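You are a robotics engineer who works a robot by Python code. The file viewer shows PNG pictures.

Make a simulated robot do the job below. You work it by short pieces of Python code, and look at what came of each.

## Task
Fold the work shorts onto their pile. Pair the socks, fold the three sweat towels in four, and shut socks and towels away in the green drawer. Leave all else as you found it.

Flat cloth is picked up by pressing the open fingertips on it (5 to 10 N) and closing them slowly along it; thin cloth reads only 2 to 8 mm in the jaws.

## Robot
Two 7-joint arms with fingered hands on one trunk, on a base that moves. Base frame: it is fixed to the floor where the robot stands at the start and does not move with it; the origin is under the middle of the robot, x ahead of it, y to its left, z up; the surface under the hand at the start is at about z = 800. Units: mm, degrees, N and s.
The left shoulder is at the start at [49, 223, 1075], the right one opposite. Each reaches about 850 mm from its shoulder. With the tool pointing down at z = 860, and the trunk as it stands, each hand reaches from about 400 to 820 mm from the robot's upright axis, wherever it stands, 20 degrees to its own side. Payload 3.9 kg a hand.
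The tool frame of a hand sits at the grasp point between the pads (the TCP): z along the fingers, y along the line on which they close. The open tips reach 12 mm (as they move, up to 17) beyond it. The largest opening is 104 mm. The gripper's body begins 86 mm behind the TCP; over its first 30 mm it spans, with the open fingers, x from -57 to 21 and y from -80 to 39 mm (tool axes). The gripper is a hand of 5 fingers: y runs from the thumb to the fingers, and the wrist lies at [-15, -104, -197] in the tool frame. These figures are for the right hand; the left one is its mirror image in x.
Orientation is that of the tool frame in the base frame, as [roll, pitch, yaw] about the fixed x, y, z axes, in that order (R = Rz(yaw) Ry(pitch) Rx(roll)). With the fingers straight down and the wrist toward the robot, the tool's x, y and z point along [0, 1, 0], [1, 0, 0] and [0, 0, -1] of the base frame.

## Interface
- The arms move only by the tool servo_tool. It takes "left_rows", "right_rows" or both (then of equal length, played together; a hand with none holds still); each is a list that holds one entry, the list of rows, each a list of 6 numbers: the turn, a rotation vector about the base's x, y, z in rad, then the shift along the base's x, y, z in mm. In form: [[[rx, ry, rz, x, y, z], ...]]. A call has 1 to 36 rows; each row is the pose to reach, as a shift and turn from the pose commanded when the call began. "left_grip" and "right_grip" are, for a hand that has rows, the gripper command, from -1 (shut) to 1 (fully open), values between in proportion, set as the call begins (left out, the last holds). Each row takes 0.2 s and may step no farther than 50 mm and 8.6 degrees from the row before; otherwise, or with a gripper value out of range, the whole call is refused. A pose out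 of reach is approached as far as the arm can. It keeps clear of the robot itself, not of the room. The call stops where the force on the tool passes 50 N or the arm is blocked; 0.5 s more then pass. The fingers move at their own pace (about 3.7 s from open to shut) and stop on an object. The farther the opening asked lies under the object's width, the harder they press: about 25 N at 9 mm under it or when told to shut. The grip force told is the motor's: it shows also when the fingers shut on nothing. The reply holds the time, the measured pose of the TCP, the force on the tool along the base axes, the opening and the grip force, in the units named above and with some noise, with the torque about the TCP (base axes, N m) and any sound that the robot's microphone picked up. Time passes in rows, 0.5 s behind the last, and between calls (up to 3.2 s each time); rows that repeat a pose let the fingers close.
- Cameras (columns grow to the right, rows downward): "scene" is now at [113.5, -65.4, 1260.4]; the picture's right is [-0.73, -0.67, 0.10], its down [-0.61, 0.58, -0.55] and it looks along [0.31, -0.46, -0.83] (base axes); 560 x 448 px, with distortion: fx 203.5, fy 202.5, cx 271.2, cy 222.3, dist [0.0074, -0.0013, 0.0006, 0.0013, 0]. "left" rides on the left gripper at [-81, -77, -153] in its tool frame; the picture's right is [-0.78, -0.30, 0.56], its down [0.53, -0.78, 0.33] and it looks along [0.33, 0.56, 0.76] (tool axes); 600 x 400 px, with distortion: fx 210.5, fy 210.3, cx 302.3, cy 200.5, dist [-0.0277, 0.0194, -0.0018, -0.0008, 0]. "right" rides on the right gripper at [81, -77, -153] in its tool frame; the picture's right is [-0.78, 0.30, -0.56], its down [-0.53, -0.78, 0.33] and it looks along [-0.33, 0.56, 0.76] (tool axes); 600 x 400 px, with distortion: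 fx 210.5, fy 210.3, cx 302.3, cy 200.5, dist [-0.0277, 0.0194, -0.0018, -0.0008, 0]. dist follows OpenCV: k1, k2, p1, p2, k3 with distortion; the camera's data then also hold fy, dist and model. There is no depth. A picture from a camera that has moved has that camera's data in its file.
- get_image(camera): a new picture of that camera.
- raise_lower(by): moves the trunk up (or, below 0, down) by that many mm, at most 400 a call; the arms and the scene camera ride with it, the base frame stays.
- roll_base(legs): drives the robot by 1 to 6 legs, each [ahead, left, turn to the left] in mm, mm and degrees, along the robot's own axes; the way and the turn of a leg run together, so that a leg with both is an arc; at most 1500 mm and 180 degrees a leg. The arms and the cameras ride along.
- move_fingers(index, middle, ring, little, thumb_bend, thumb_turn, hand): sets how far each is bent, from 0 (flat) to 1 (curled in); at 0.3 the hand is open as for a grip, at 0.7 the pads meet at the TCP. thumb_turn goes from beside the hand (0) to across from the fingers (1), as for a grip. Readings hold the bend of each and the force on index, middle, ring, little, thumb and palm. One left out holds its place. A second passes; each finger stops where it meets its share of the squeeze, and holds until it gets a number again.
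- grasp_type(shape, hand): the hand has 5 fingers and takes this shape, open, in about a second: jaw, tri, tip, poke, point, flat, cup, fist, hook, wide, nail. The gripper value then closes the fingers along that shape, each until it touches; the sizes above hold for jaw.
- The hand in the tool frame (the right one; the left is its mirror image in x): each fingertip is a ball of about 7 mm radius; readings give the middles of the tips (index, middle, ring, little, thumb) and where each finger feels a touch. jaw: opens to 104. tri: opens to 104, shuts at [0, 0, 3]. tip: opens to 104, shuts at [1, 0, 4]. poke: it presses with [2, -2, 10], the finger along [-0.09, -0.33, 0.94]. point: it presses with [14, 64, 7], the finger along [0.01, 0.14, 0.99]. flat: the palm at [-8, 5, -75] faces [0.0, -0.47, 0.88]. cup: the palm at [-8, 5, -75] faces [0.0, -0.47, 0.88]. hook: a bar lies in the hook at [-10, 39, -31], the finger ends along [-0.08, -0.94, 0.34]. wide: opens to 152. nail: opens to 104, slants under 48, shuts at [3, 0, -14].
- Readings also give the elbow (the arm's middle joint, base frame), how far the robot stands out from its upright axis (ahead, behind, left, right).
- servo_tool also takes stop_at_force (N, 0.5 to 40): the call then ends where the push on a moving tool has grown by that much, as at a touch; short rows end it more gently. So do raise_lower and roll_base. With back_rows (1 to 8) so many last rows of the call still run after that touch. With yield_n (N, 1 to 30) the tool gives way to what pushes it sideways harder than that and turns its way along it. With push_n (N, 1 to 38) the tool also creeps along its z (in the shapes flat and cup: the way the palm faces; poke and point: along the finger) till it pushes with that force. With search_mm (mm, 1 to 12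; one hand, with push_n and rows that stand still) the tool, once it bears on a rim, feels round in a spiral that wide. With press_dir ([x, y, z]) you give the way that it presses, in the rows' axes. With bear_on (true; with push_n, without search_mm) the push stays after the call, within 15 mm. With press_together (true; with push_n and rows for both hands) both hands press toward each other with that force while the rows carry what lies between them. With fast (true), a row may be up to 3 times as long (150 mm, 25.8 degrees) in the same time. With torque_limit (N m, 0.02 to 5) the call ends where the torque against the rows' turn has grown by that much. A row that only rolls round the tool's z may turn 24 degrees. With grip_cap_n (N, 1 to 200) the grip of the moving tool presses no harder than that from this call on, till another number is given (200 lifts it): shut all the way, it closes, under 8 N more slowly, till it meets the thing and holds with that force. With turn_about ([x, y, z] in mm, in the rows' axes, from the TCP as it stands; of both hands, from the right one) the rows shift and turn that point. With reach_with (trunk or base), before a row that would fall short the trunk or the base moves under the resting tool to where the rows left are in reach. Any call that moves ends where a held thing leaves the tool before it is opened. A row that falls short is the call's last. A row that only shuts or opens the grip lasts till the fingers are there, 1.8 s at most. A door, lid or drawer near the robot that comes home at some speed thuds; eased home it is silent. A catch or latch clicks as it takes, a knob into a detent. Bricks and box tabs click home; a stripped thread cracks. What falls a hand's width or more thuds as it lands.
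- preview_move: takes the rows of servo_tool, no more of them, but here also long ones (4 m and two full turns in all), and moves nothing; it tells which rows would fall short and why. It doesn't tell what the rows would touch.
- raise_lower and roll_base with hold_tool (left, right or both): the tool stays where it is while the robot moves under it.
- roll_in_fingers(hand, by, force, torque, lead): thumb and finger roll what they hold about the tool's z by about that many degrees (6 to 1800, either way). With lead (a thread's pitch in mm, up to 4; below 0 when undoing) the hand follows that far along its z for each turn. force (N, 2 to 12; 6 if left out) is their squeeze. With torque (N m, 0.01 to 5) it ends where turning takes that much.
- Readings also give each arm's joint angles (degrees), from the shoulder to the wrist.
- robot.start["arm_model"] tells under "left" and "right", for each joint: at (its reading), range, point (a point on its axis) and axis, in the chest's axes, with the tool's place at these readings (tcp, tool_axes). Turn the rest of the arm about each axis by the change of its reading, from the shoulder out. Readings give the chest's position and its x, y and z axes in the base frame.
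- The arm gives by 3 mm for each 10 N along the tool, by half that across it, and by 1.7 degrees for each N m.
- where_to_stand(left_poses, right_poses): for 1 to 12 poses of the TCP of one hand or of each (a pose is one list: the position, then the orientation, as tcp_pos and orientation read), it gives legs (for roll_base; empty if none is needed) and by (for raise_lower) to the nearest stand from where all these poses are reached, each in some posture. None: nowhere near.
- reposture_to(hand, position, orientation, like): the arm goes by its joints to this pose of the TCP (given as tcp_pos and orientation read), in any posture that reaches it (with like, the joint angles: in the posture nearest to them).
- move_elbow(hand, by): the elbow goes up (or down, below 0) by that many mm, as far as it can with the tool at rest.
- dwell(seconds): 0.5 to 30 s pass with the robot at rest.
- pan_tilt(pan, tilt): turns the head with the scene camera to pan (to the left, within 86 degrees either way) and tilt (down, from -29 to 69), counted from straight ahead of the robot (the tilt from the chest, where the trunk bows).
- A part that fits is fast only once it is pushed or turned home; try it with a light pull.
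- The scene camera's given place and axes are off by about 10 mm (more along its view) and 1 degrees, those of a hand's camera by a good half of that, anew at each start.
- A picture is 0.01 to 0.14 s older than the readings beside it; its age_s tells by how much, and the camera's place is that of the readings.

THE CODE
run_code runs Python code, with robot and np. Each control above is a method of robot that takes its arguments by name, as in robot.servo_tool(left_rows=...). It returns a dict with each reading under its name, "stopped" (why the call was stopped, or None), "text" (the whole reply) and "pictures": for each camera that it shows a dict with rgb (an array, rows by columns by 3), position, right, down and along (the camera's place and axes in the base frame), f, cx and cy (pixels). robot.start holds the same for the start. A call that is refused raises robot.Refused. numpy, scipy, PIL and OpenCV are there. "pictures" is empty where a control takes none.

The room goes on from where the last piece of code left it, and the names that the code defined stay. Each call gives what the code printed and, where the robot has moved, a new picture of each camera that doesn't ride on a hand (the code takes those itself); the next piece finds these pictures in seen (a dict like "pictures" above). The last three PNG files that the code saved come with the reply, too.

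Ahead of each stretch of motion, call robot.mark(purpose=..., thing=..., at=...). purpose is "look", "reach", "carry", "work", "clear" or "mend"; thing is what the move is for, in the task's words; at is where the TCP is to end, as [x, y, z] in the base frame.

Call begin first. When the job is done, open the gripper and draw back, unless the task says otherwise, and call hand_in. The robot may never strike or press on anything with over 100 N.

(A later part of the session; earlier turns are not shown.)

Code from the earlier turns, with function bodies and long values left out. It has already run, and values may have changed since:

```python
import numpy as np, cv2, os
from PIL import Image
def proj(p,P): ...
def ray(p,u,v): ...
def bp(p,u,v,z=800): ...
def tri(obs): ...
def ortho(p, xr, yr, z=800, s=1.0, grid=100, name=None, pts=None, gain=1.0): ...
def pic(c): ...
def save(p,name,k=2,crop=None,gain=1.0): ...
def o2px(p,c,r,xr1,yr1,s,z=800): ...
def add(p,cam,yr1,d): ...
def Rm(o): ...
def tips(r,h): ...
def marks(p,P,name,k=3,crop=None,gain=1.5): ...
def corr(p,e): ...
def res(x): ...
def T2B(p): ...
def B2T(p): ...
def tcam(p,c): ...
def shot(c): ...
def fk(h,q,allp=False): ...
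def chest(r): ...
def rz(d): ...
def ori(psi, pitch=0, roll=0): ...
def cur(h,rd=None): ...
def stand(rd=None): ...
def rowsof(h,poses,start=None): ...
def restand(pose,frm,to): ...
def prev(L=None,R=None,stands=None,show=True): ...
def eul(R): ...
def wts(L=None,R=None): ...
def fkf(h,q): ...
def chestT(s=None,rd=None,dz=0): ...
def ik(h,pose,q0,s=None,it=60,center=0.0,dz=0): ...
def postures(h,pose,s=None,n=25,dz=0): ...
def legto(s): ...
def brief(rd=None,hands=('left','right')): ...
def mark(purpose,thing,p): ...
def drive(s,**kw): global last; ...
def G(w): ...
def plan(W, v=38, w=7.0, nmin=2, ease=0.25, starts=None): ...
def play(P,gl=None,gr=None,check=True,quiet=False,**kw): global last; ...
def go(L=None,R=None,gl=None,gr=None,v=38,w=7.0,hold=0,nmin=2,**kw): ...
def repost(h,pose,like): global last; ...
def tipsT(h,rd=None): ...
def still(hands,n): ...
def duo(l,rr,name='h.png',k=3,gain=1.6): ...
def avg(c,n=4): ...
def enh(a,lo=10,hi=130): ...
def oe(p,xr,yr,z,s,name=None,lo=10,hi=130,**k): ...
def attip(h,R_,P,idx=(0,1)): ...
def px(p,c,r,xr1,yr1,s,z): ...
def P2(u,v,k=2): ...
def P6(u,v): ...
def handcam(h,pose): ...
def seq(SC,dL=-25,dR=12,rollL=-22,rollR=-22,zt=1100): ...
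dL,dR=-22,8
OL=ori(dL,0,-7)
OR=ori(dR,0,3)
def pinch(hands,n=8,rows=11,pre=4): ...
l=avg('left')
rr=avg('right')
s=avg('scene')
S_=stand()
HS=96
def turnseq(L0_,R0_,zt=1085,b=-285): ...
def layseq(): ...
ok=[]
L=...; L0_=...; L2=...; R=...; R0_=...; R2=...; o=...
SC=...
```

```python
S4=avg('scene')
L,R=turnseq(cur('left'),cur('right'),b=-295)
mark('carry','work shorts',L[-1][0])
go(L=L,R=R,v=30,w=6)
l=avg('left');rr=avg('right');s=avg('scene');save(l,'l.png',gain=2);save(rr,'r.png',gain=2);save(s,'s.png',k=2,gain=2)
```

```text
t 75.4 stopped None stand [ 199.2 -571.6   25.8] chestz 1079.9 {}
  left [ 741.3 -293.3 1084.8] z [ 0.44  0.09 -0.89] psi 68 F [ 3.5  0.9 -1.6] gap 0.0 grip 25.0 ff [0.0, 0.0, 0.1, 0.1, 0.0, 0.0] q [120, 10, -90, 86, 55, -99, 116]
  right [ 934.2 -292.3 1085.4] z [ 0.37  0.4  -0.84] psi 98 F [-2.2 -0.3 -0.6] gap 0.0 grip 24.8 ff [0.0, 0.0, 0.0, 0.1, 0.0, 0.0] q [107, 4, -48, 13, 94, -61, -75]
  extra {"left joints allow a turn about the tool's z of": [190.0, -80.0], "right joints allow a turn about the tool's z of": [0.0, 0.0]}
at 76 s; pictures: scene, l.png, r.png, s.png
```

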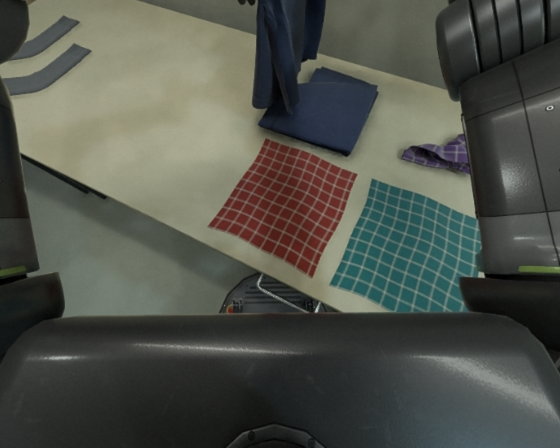

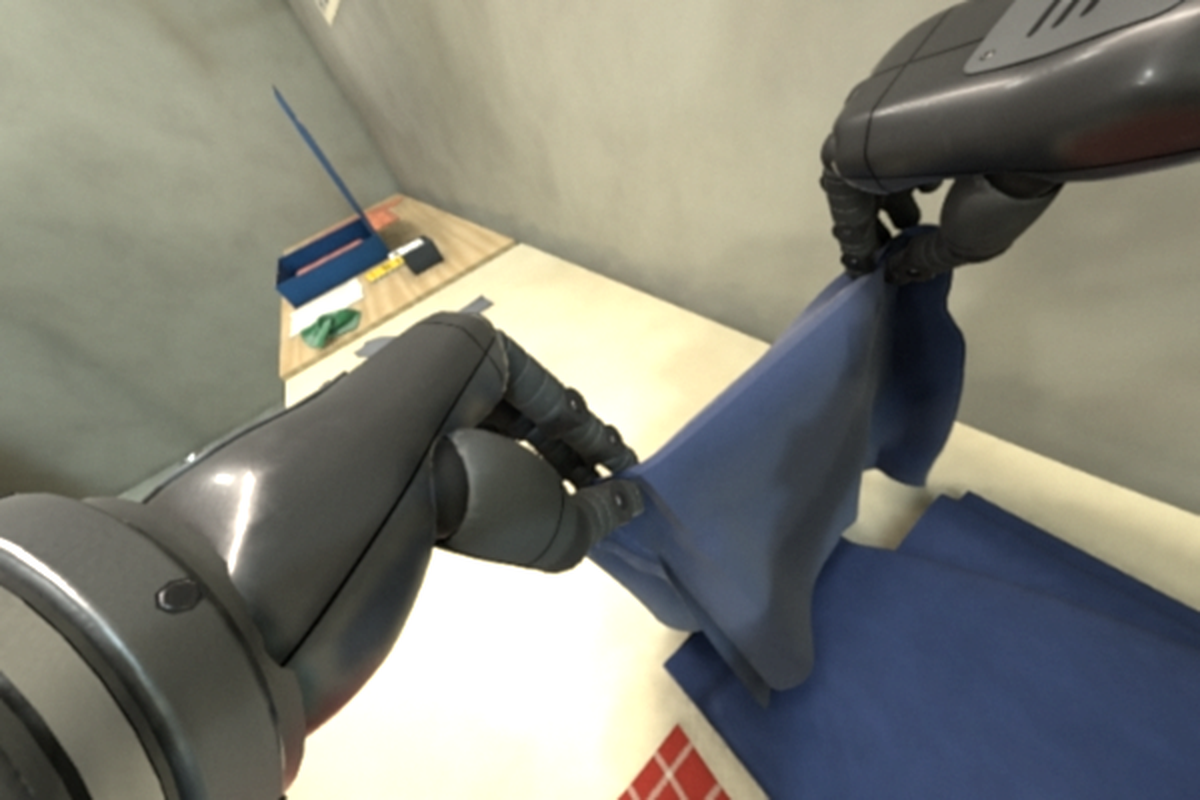

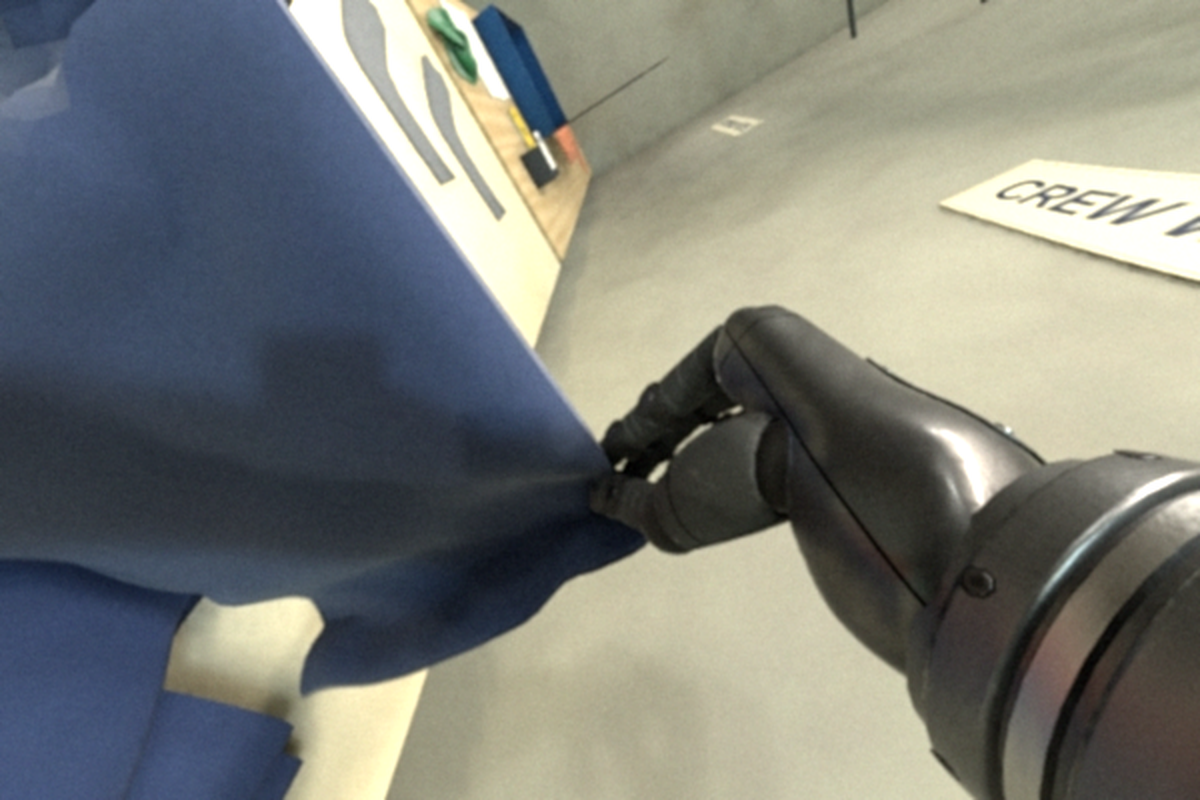

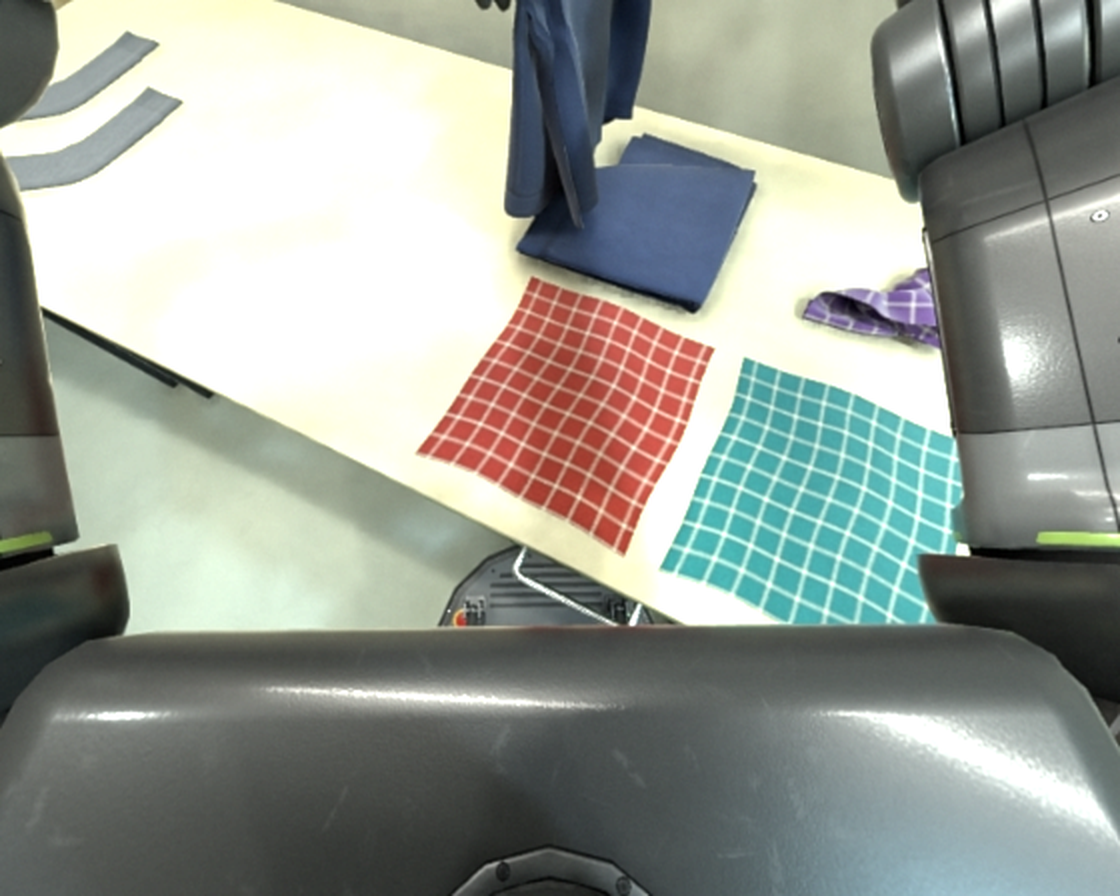

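```python
def t2(*o):
    X,e=tri([(p,*P2(u,v)) for p,u,v in o]);return X.round().tolist(),np.round(e,1).tolist()
print('inner hem',t2((s,580,228),(l,768,706)))
print('waist centre',t2((s,512,215),(l,675,628)))
print('outer hem',t2((s,632,118),(l,924,486),(rr,302,695)))
print('pile nl',t2((s,517,250),(l,666,664)),'pile hem far',t2((s,634,139),(l,942,495),(rr,292,725)))
for nm,(u,v) in dict(nl=(517,250),nr=(698,306),fr=(755,172),hemfar=(634,139)).items(): print(nm,bp(s,*P2(u,v),820).round())
```

```text
inner hem ([753.0, -354.0, 850.0], [0.5, 0.5])
waist centre ([737.0, -266.0, 848.0], [6.4, 6.4])
outer hem ([978.0, -336.0, 858.0], [2.5, 1.8, 1.8])
pile nl ([714.0, -276.0, 814.0], [0.7, 0.7]) pile hem far ([1010.0, -339.0, 811.0], [1.2, 2.3, 3.4])
nl [ 710. -278.  820.]
nr [ 725. -539.  820.]
fr [1001. -538.  820.]
hemfar [ 995. -343.  820.]
at 76 s; pictures: none, as the robot has not moved
```

```python
def LR(b,z,pl,pr,hs=95): return ([838-hs,b,z],ori(dL+90,pl,-22)),([838+hs,b,z],ori(dR+90,pr,-26))
W=[LR(-245,1068,24,35),LR(-243,1047,25,36),LR(-300,1040,22,32),LR(-350,1018,20,28)]
mark('carry','work shorts',[743,-510,850])
go(L=[w[0] for w in W],R=[w[1] for w in W],v=18,w=5)
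l=avg('left');rr=avg('right');s=avg('scene');save(l,'l.png',gain=2);save(rr,'r.png',gain=2);save(s,'s.png',k=5,crop=(220,0,420,180),gain=2.2)
```

```text
NOT MOVED {'right hand would fall short': 'row 2, 3 (row 2: the arm is stretched; short by 14.0 mm and 3.0 degrees; another posture of the arm reaches the last pose; with reach_with the robot looks for a place from which the rows are in reach)'}
Traceback (most recent call last):
  File "code35", line 5, in <module>
    go(L=[w[0] for w in W],R=[w[1] for w in W],v=18,w=5)
    ~~^^^^^^^^^^^^^^^^^^^^^^^^^^^^^^^^^^^^^^^^^^^^^^^^^^
  File "code11", line 38, in go
    return play(P,gl,gr,**kw)
  File "code11", line 27, in play
    if bad: print('NOT MOVED',bad);raise RuntimeError('falls short')
                                   ^^^^^^^^^^^^^^^^^^^^^^^^^^^^^^^^^
RuntimeError: falls short
at 76 s; pictures: scene
```

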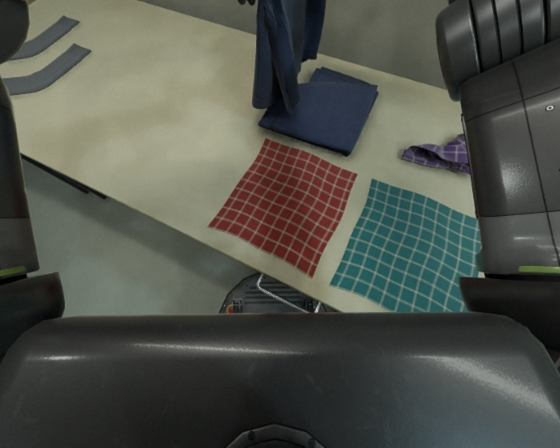

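```python
def LR(b,z,pl,pr,hs=95,yr=0): return ([838-hs,b,z],ori(dL+90,pl,-22)),([838+hs,b,z],ori(dR+90+yr,pr,-26))
W=[LR(-250,1068,24,34,yr=-12),LR(-245,1047,25,35,yr=-12),LR(-300,1040,22,32,yr=-6),LR(-350,1018,20,28)]
mark('carry','work shorts',[743,-510,850])
go(L=[w[0] for w in W],R=[w[1] for w in W],v=18,w=5)
l=avg('left');rr=avg('right');s=avg('scene');save(l,'l.png',gain=2);save(rr,'r.png',gain=2);save(s,'s.png',k=5,crop=(220,0,420,180),gain=2.2)
```

```text
t 79.6 stopped None stand [ 199.2 -571.6   25.8] chestz 1079.3 {}
  left [ 743.1 -350.8 1019. ] z [ 0.46  0.15 -0.87] psi 68 F [ 2.   1.6 -1.4] gap 0.0 grip 24.6 ff [0.1, 0.1, 0.1, 0.1, 0.1, 0.0] q [114, 2, -95, 89, 48, -103, 126]
  right [ 933.  -352.1 1017.3] z [ 0.37  0.48 -0.8 ] psi 98 F [-0.6 -0.1 -0.2] gap 0.0 grip 25.1 ff [0.0, 0.0, 0.0, 0.0, 0.1, 0.1] q [88, 24, -48, 51, 97, -53, -64]
  extra {"left joints allow a turn about the tool's z of": [100.0, -70.0], "right joints allow a turn about the tool's z of": [160.0, -20.0]}
at 80 s; pictures: scene, l.png, r.png, s.png
```

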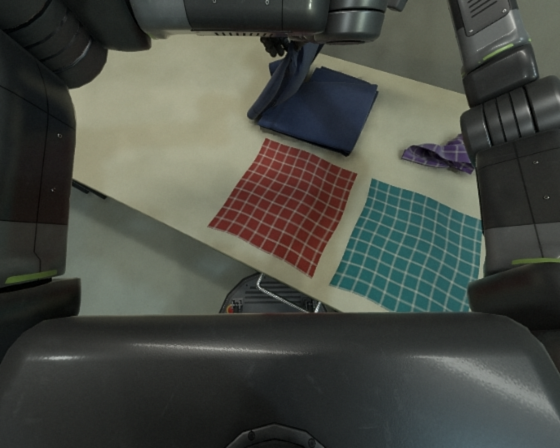

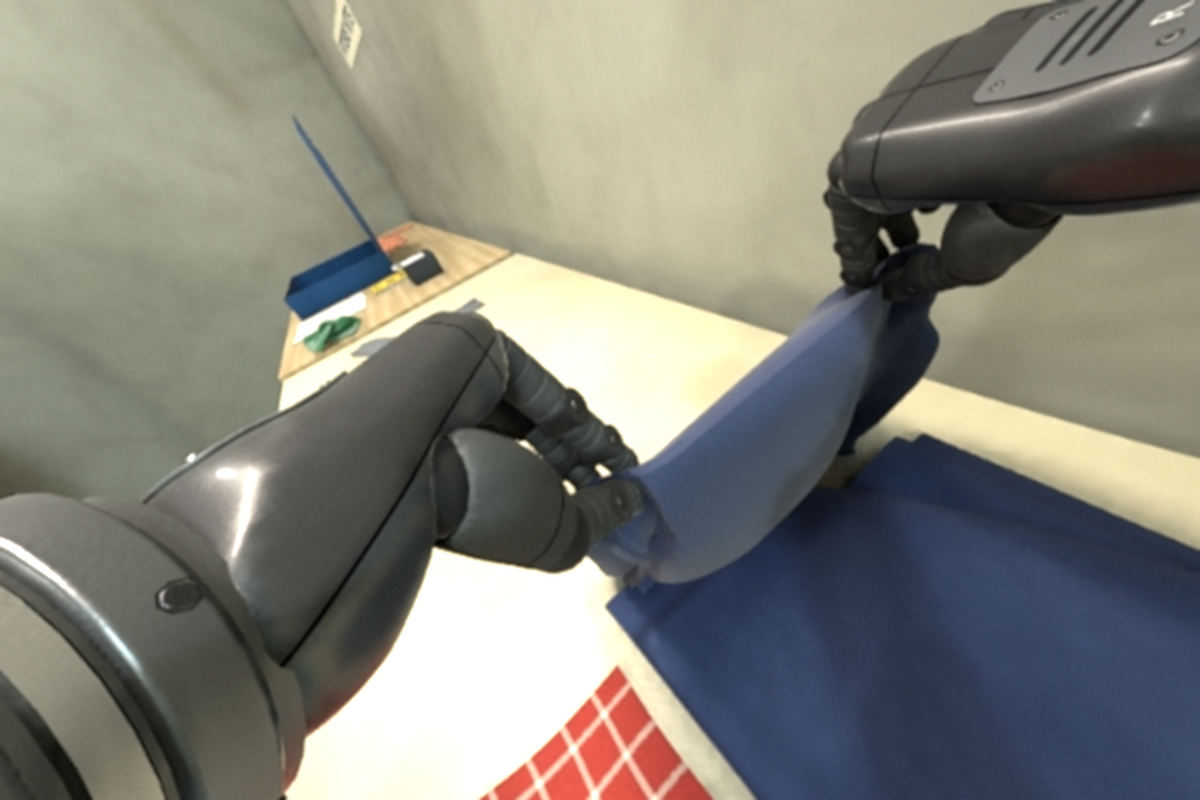

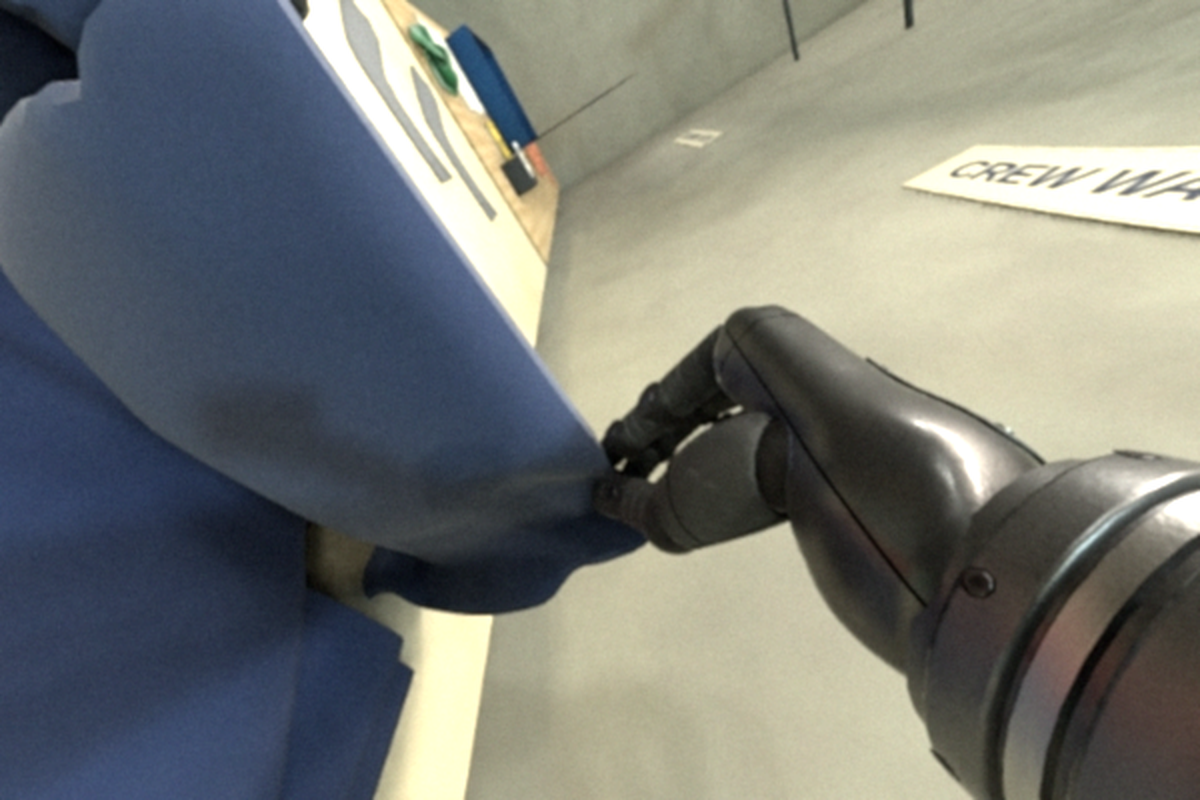

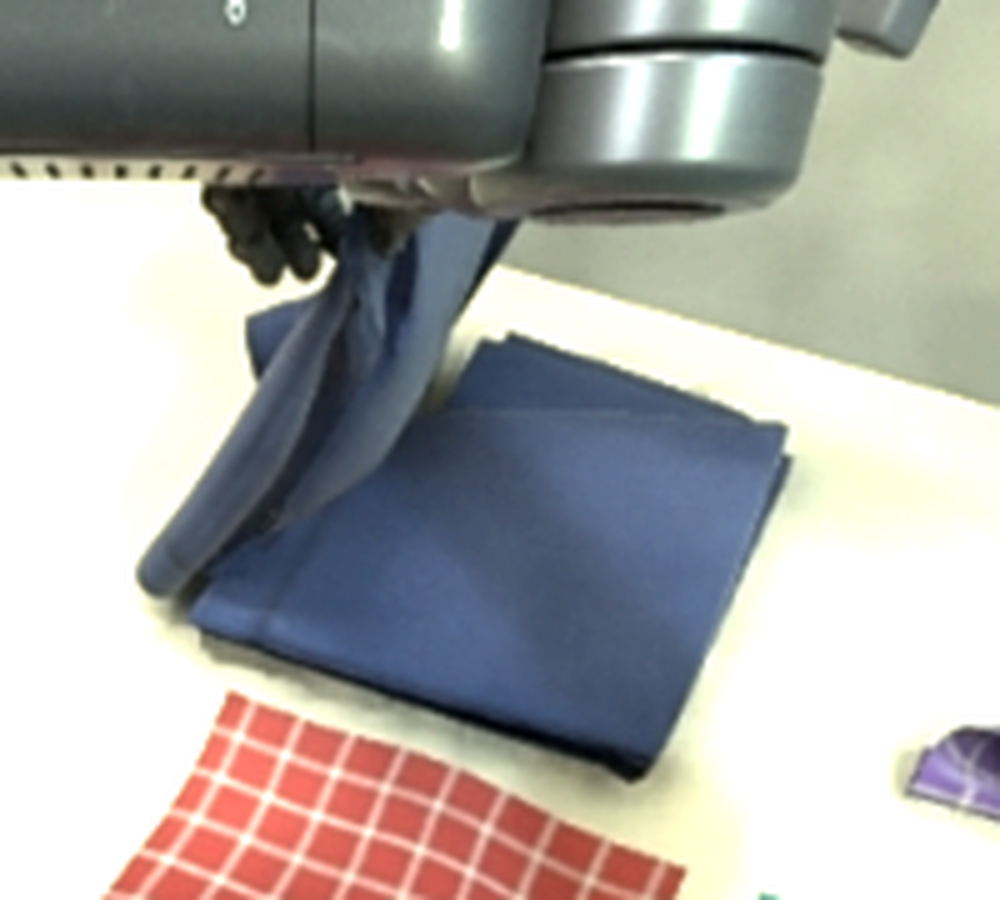

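```python
W=[LR(-420,1008,17,25),LR(-468,945,14,22),LR(-495,890,12,19)]
go(L=[w[0] for w in W],R=[w[1] for w in W],v=20,w=5)
l=avg('left');rr=avg('right');s=avg('scene');save(l,'l.png',gain=2);save(rr,'r.png',gain=2);save(s,'s.png',k=5,crop=(220,0,420,180),gain=2.2)
```

```text
t 83.1 stopped None stand [ 199.2 -571.6   25.8] chestz 1080.7 {}
  left [ 743.  -495.3  890.1] z [ 0.42  0.04 -0.91] psi 68 F [1.7 0.8 0.2] gap 0.0 grip 25.0 ff [0.1, 0.0, 0.1, 0.0, 0.0, 0.0] q [97, -18, -95, 75, 40, -105, 135]
  right [ 932.4 -494.8  890.1] z [ 0.4   0.35 -0.85] psi 98 F [-0.7 -0.6  0.5] gap 0.0 grip 25.2 ff [0.1, 0.0, 0.1, 0.0, 0.0, 0.0] q [71, 42, -46, 67, 100, -53, -72]
  extra {"left joints allow a turn about the tool's z of": [170.0, -20.0], "right joints allow a turn about the tool's z of": [30.0, -60.0]}
at 83 s; pictures: scene, l.png, r.png, s.png
```

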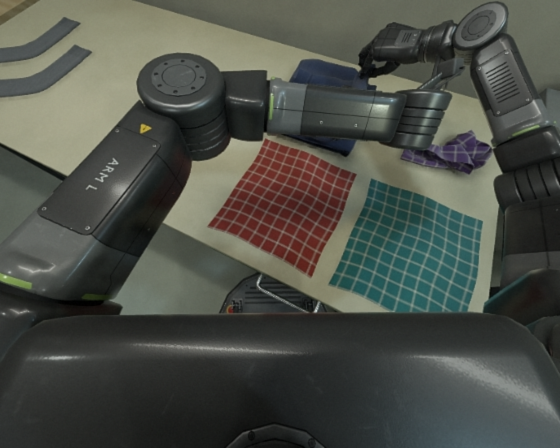

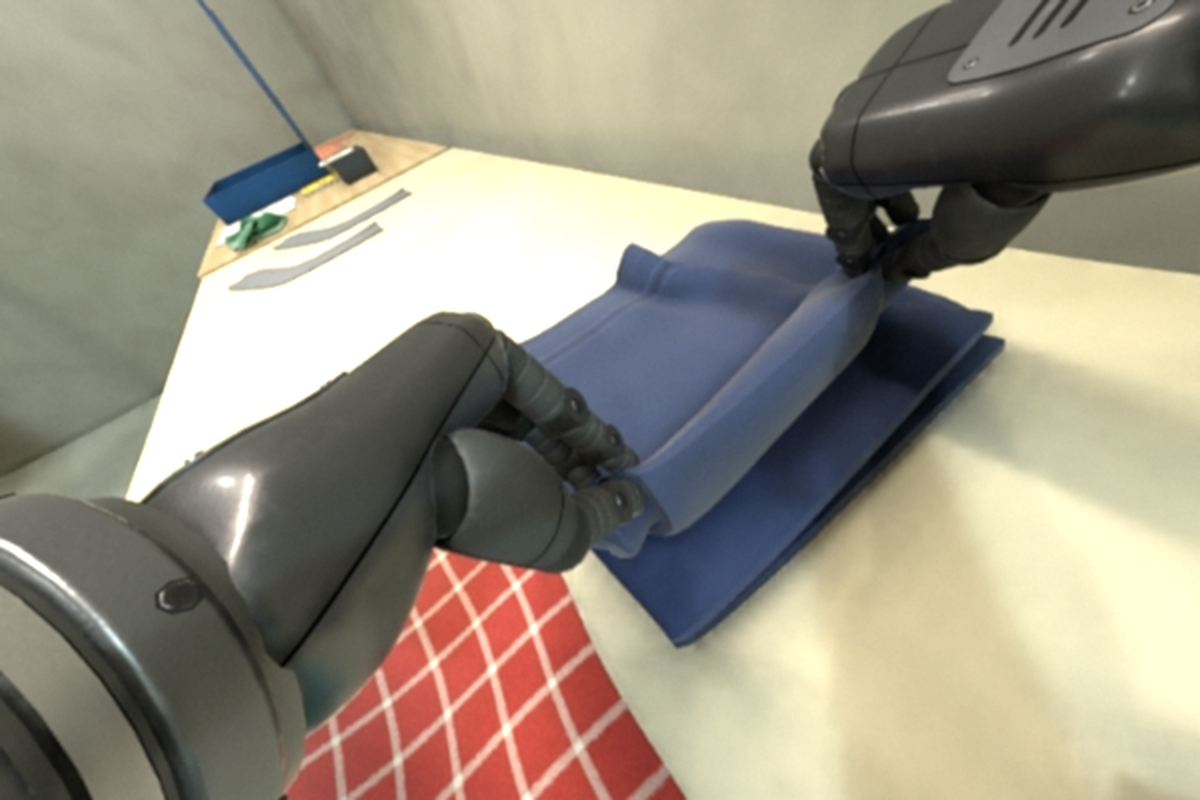

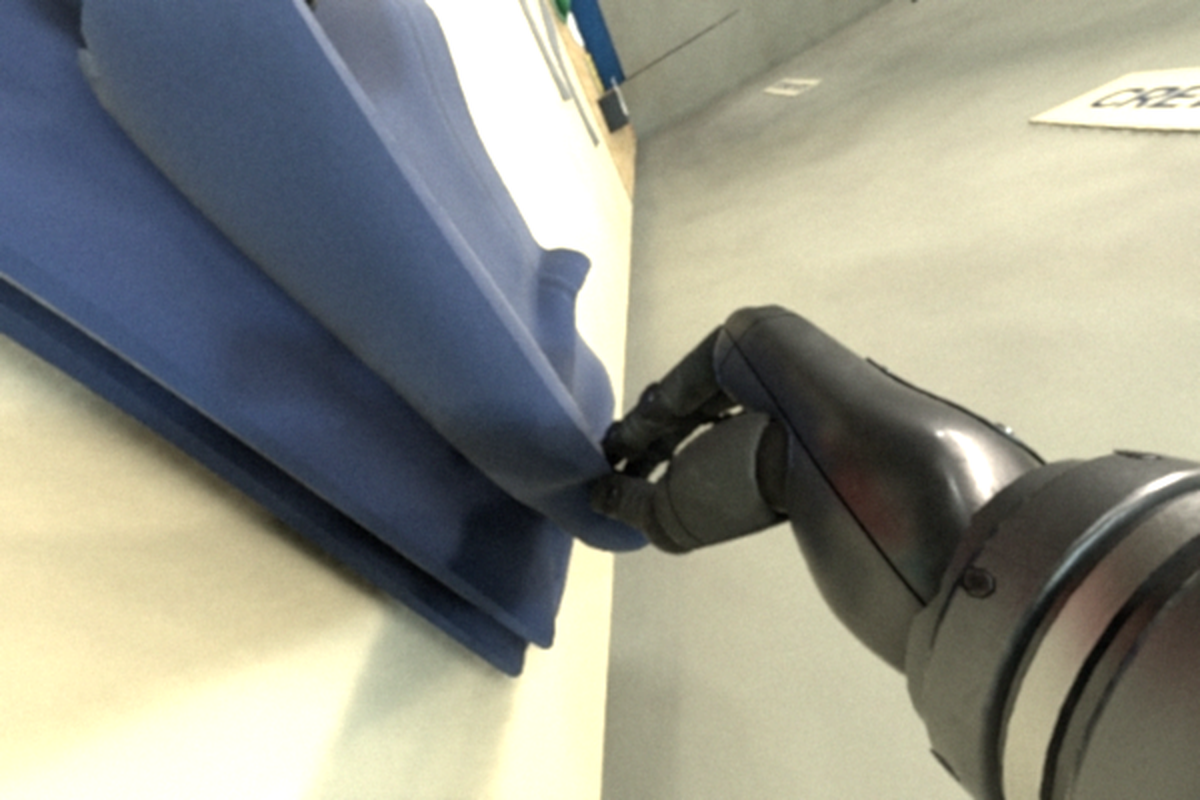

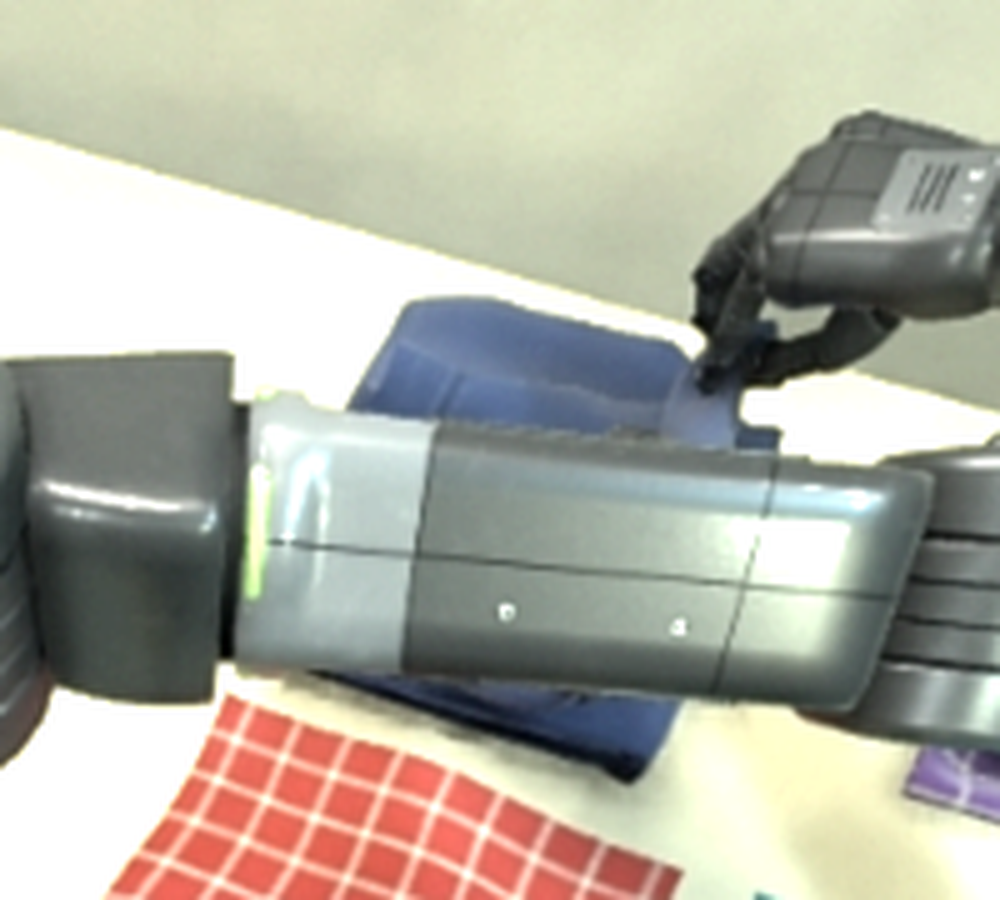

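```python
print(t2((l,632,245),(rr,588,260)), bp(l,*P2(600,295),828).round(), bp(l,*P2(530,342),828).round(), bp(rr,*P2(500,180),828).round(), bp(rr,*P2(460,80),828).round())
print('pile nr',bp(l,*P2(678,645),820).round(),'fr',t2((l,992,316),(rr,548,645)))
W=[LR(-515,866,9,22,hs=96),LR(-520,853,8,22,hs=96)]
go(L=[w[0] for w in W],R=[w[1] for w in W],v=12,w=5)
l=avg('left');rr=avg('right');save(l,'l.png',gain=2);save(rr,'r.png',gain=2)
```

```text
([889.0, -328.0, 882.0], [0.2, 0.2]) [ 871. -279.  828.] [ 789. -278.  828.] [ 823. -252.  828.] [ 752. -215.  828.]
pile nr [ 724. -543.  820.] fr ([981.0, -542.0, 836.0], [0.8, 0.8])
t 84.7 stopped None stand [ 199.1 -571.5   25.9] chestz 1081.0 {}
  left [ 742.2 -518.   859.2] z [ 0.4  -0.02 -0.91] psi 68 F [ 2.6  4.  12.7] gap 0.0 grip 24.6 ff [0.0, 0.0, 0.0, 0.0, 0.0, 0.1] q [92, -21, -95, 71, 39, -102, 137]
  right [ 933.  -520.3  855.8] z [ 0.38  0.39 -0.84] psi 98 F [-1.1 -0.2  4.7] gap 0.0 grip 25.4 ff [0.0, 0.1, 0.0, 0.0, 0.0, 0.0] q [64, 44, -42, 64, 105, -53, -81]
  extra {"left joints allow a turn about the tool's z of": [170.0, -10.0], "right joints allow a turn about the tool's z of": [30.0, -70.0]}
at 85 s; pictures: scene, l.png, r.png
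```

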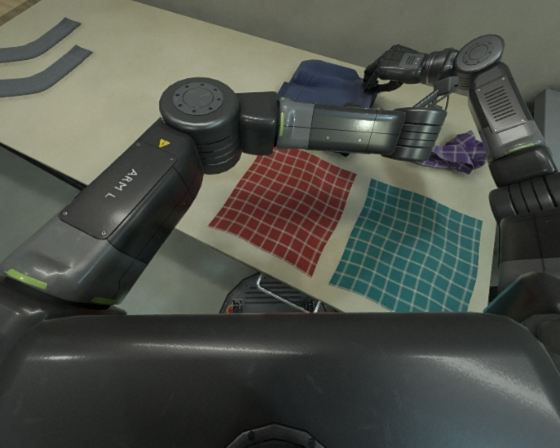

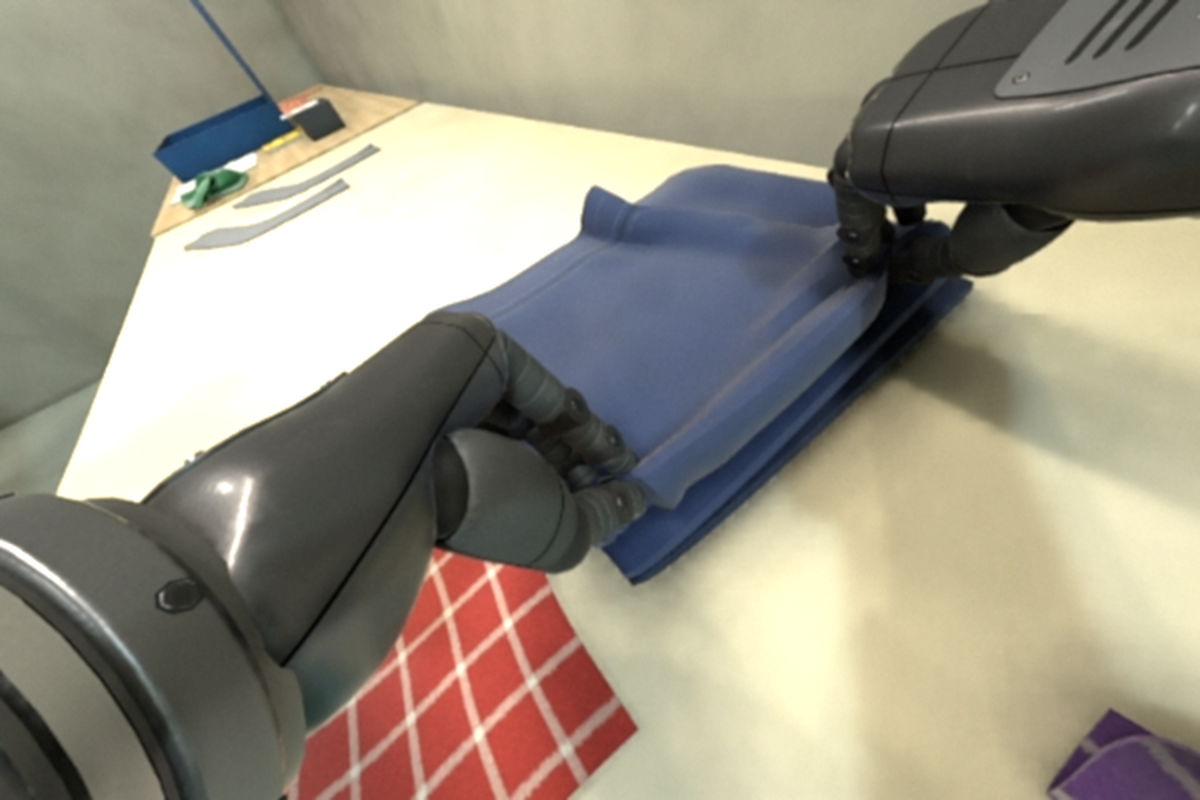

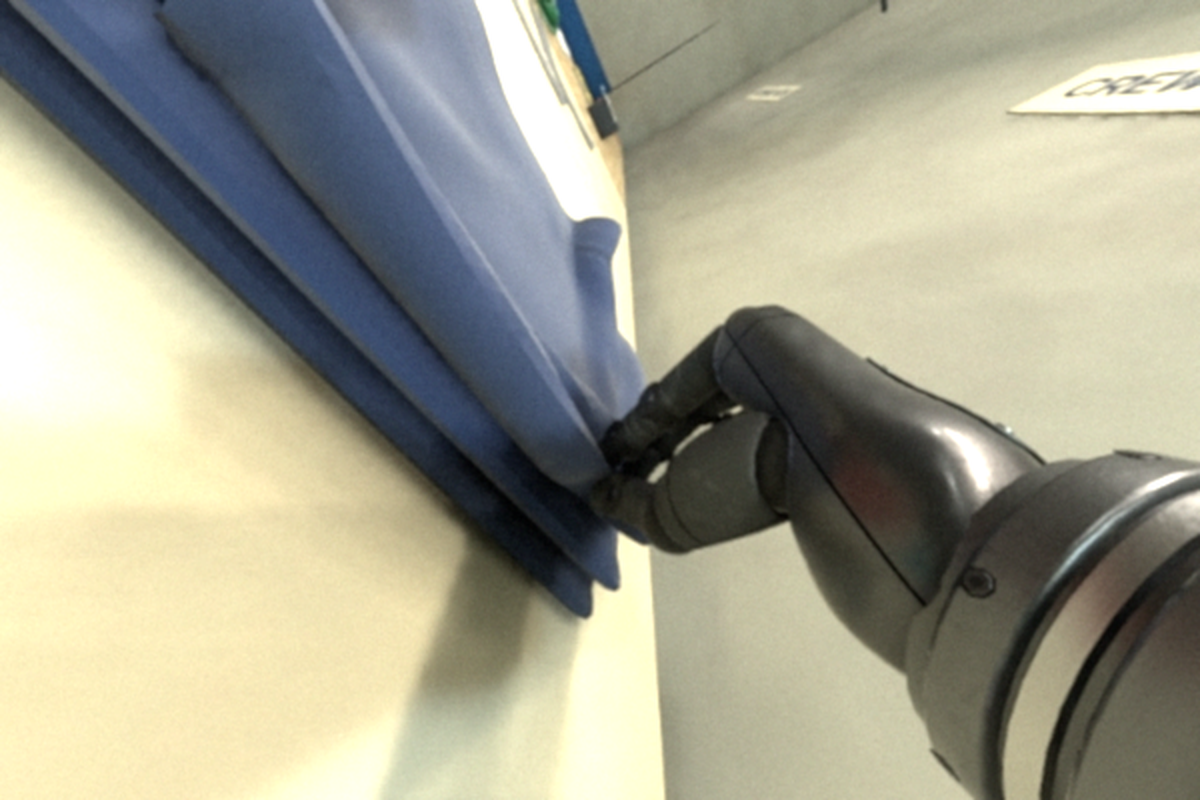

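```python
mark('clear','work shorts',[700,-470,960])
W=[LR(-520,868,8,20,hs=96)]
go(L=[w[0] for w in W],R=[w[1] for w in W],gl=G(45),gr=G(45),nmin=2,hold=4,quiet=True)
go(L=[([740,-516,910],ori(66,6,-20)),([680,-420,960],ori(30,0,-8))],R=[([932,-522,905],ori(96,18,-25)),([880,-560,950],ori(75,10,-12))],v=30,w=7)
l=avg('left');rr=avg('right');s=avg('scene');save(l,'l.png',gain=2);save(rr,'r.png',gain=2);save(s,'s.png',k=5,crop=(220,0,420,180),gain=2.2)
```

```text
t 88.4 stopped None stand [ 199.2 -571.6   25.8] chestz 1079.5 {}
  left [ 680.1 -420.6  960.6] z [ 0.07 -0.12 -0.99] psi 30 F [0.2 0.2 0. ] gap 45.6 grip 0.1 ff [0.1, 0.0, 0.0, 0.0, 0.0, 0.0] q [106, 10, -84, 99, 62, -91, 95]
  right [ 880.6 -560.5  949.6] z [ 0.24  0.11 -0.96] psi 75 F [-0.3 -0.3  0.3] gap 45.6 grip 0.1 ff [0.0, 0.0, 0.0, 0.1, 0.1, 0.0] q [80, 55, -53, 87, 86, -63, -26]
  extra {"left joints allow a turn about the tool's z of": [170.0, -100.0], "right joints allow a turn about the tool's z of": [200.0, -130.0]}
at 88 s; pictures: scene, l.png, r.png, s.png
```

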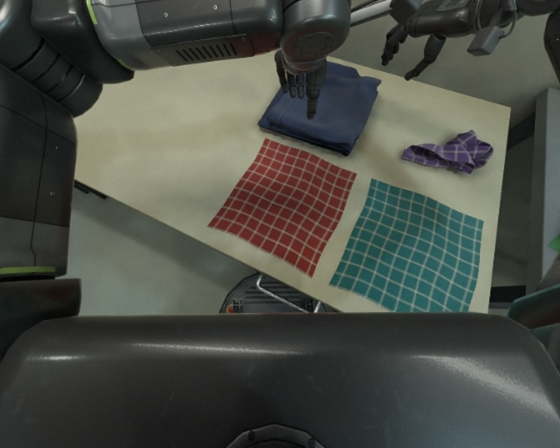

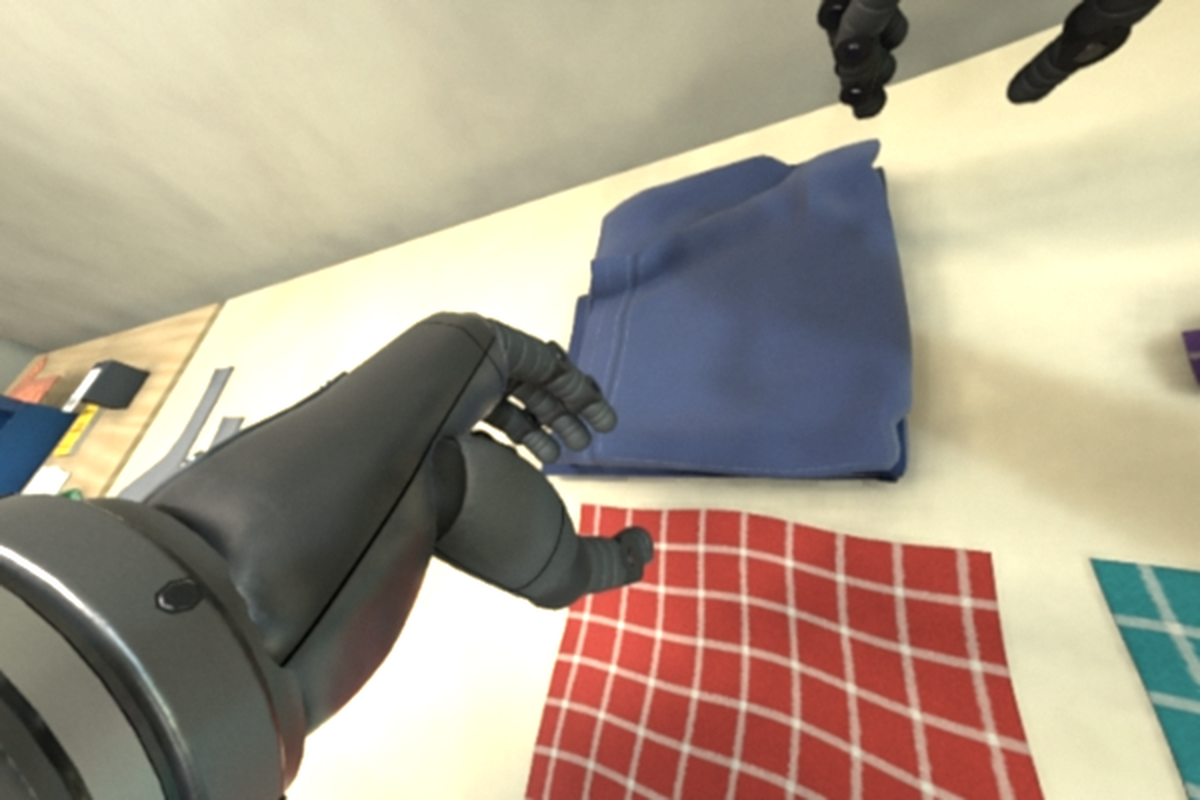

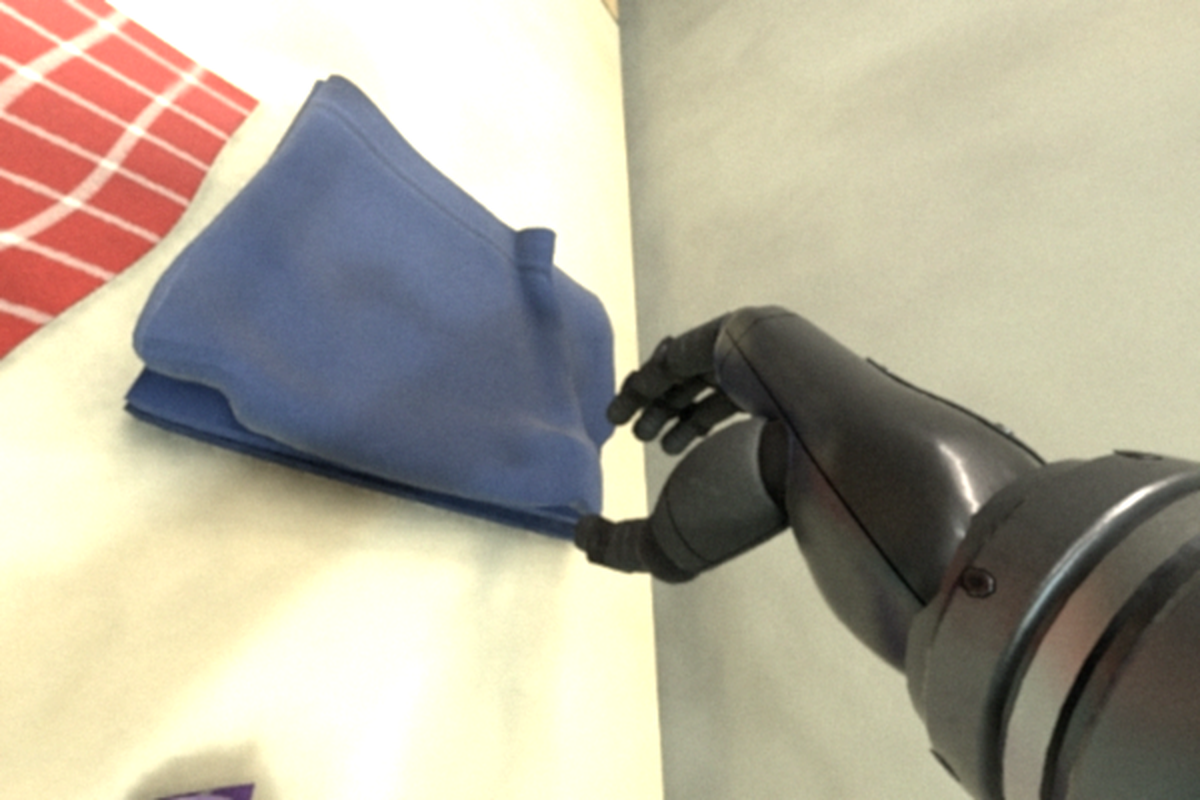

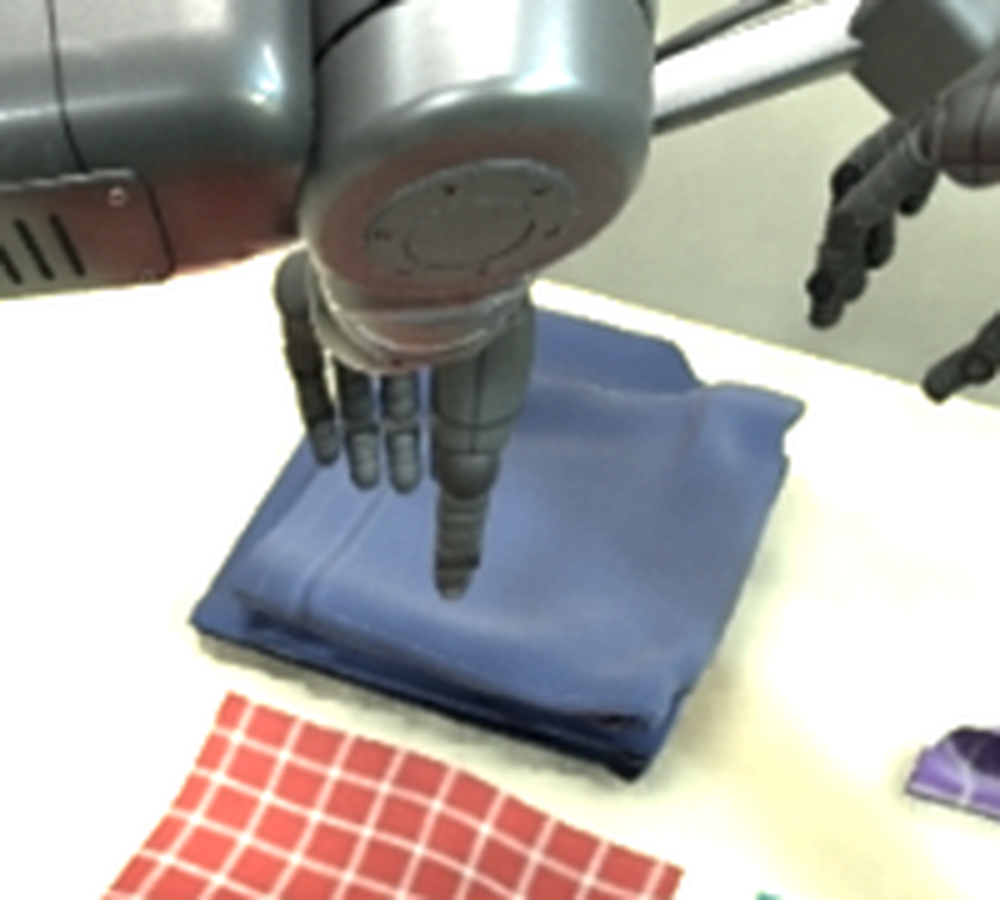

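```python
a=oe(l,(680,1080),(-600,-220),848,1.8,lo=5,hi=150,grid=50)
b=oe(rr,(680,1080),(-600,-220),848,1.8,lo=5,hi=150,grid=50)
Image.fromarray(np.hstack([a,b])).save('o0.png')
Image.fromarray(np.hstack([enh(l['rgb'][60:180,270:400],5,110),enh(rr['rgb'][90:210,220:350],5,110)])).resize((1430,660),Image.LANCZOS).save('h.png')
print('curl',t2((l,592,260),(rr,553,231)),'curl seam',t2((l,635,255),(rr,552,266)))
print('far right fold corner',t2((l,878,141),(rr,598,508),(s,2*(220+803/5),2*(405/5))))
print('near right',t2((l,893,472),(rr,137,350),(s,2*(220+645/5),2*(715/5))))
print('near left',t2((rr,335,77),(s,2*(220+233/5),2*(570/5))))
print('far left',t2((l,605,216),(rr,598,297)))
```

```text
curl ([888.0, -325.0, 882.0], [0.6, 0.6]) curl seam ([891.0, -363.0, 878.0], [1.7, 1.7])
far right fold corner ([964.0, -540.0, 861.0], [1.7, 1.4, 2.3])
near right ([721.0, -532.0, 853.0], [4.0, 2.1, 2.8])
near left ([724.0, -300.0, 849.0], [2.2, 2.2])
far left ([991.0, -297.0, 839.0], [0.8, 0.8])
at 88 s; pictures: o0.png, h.png
```

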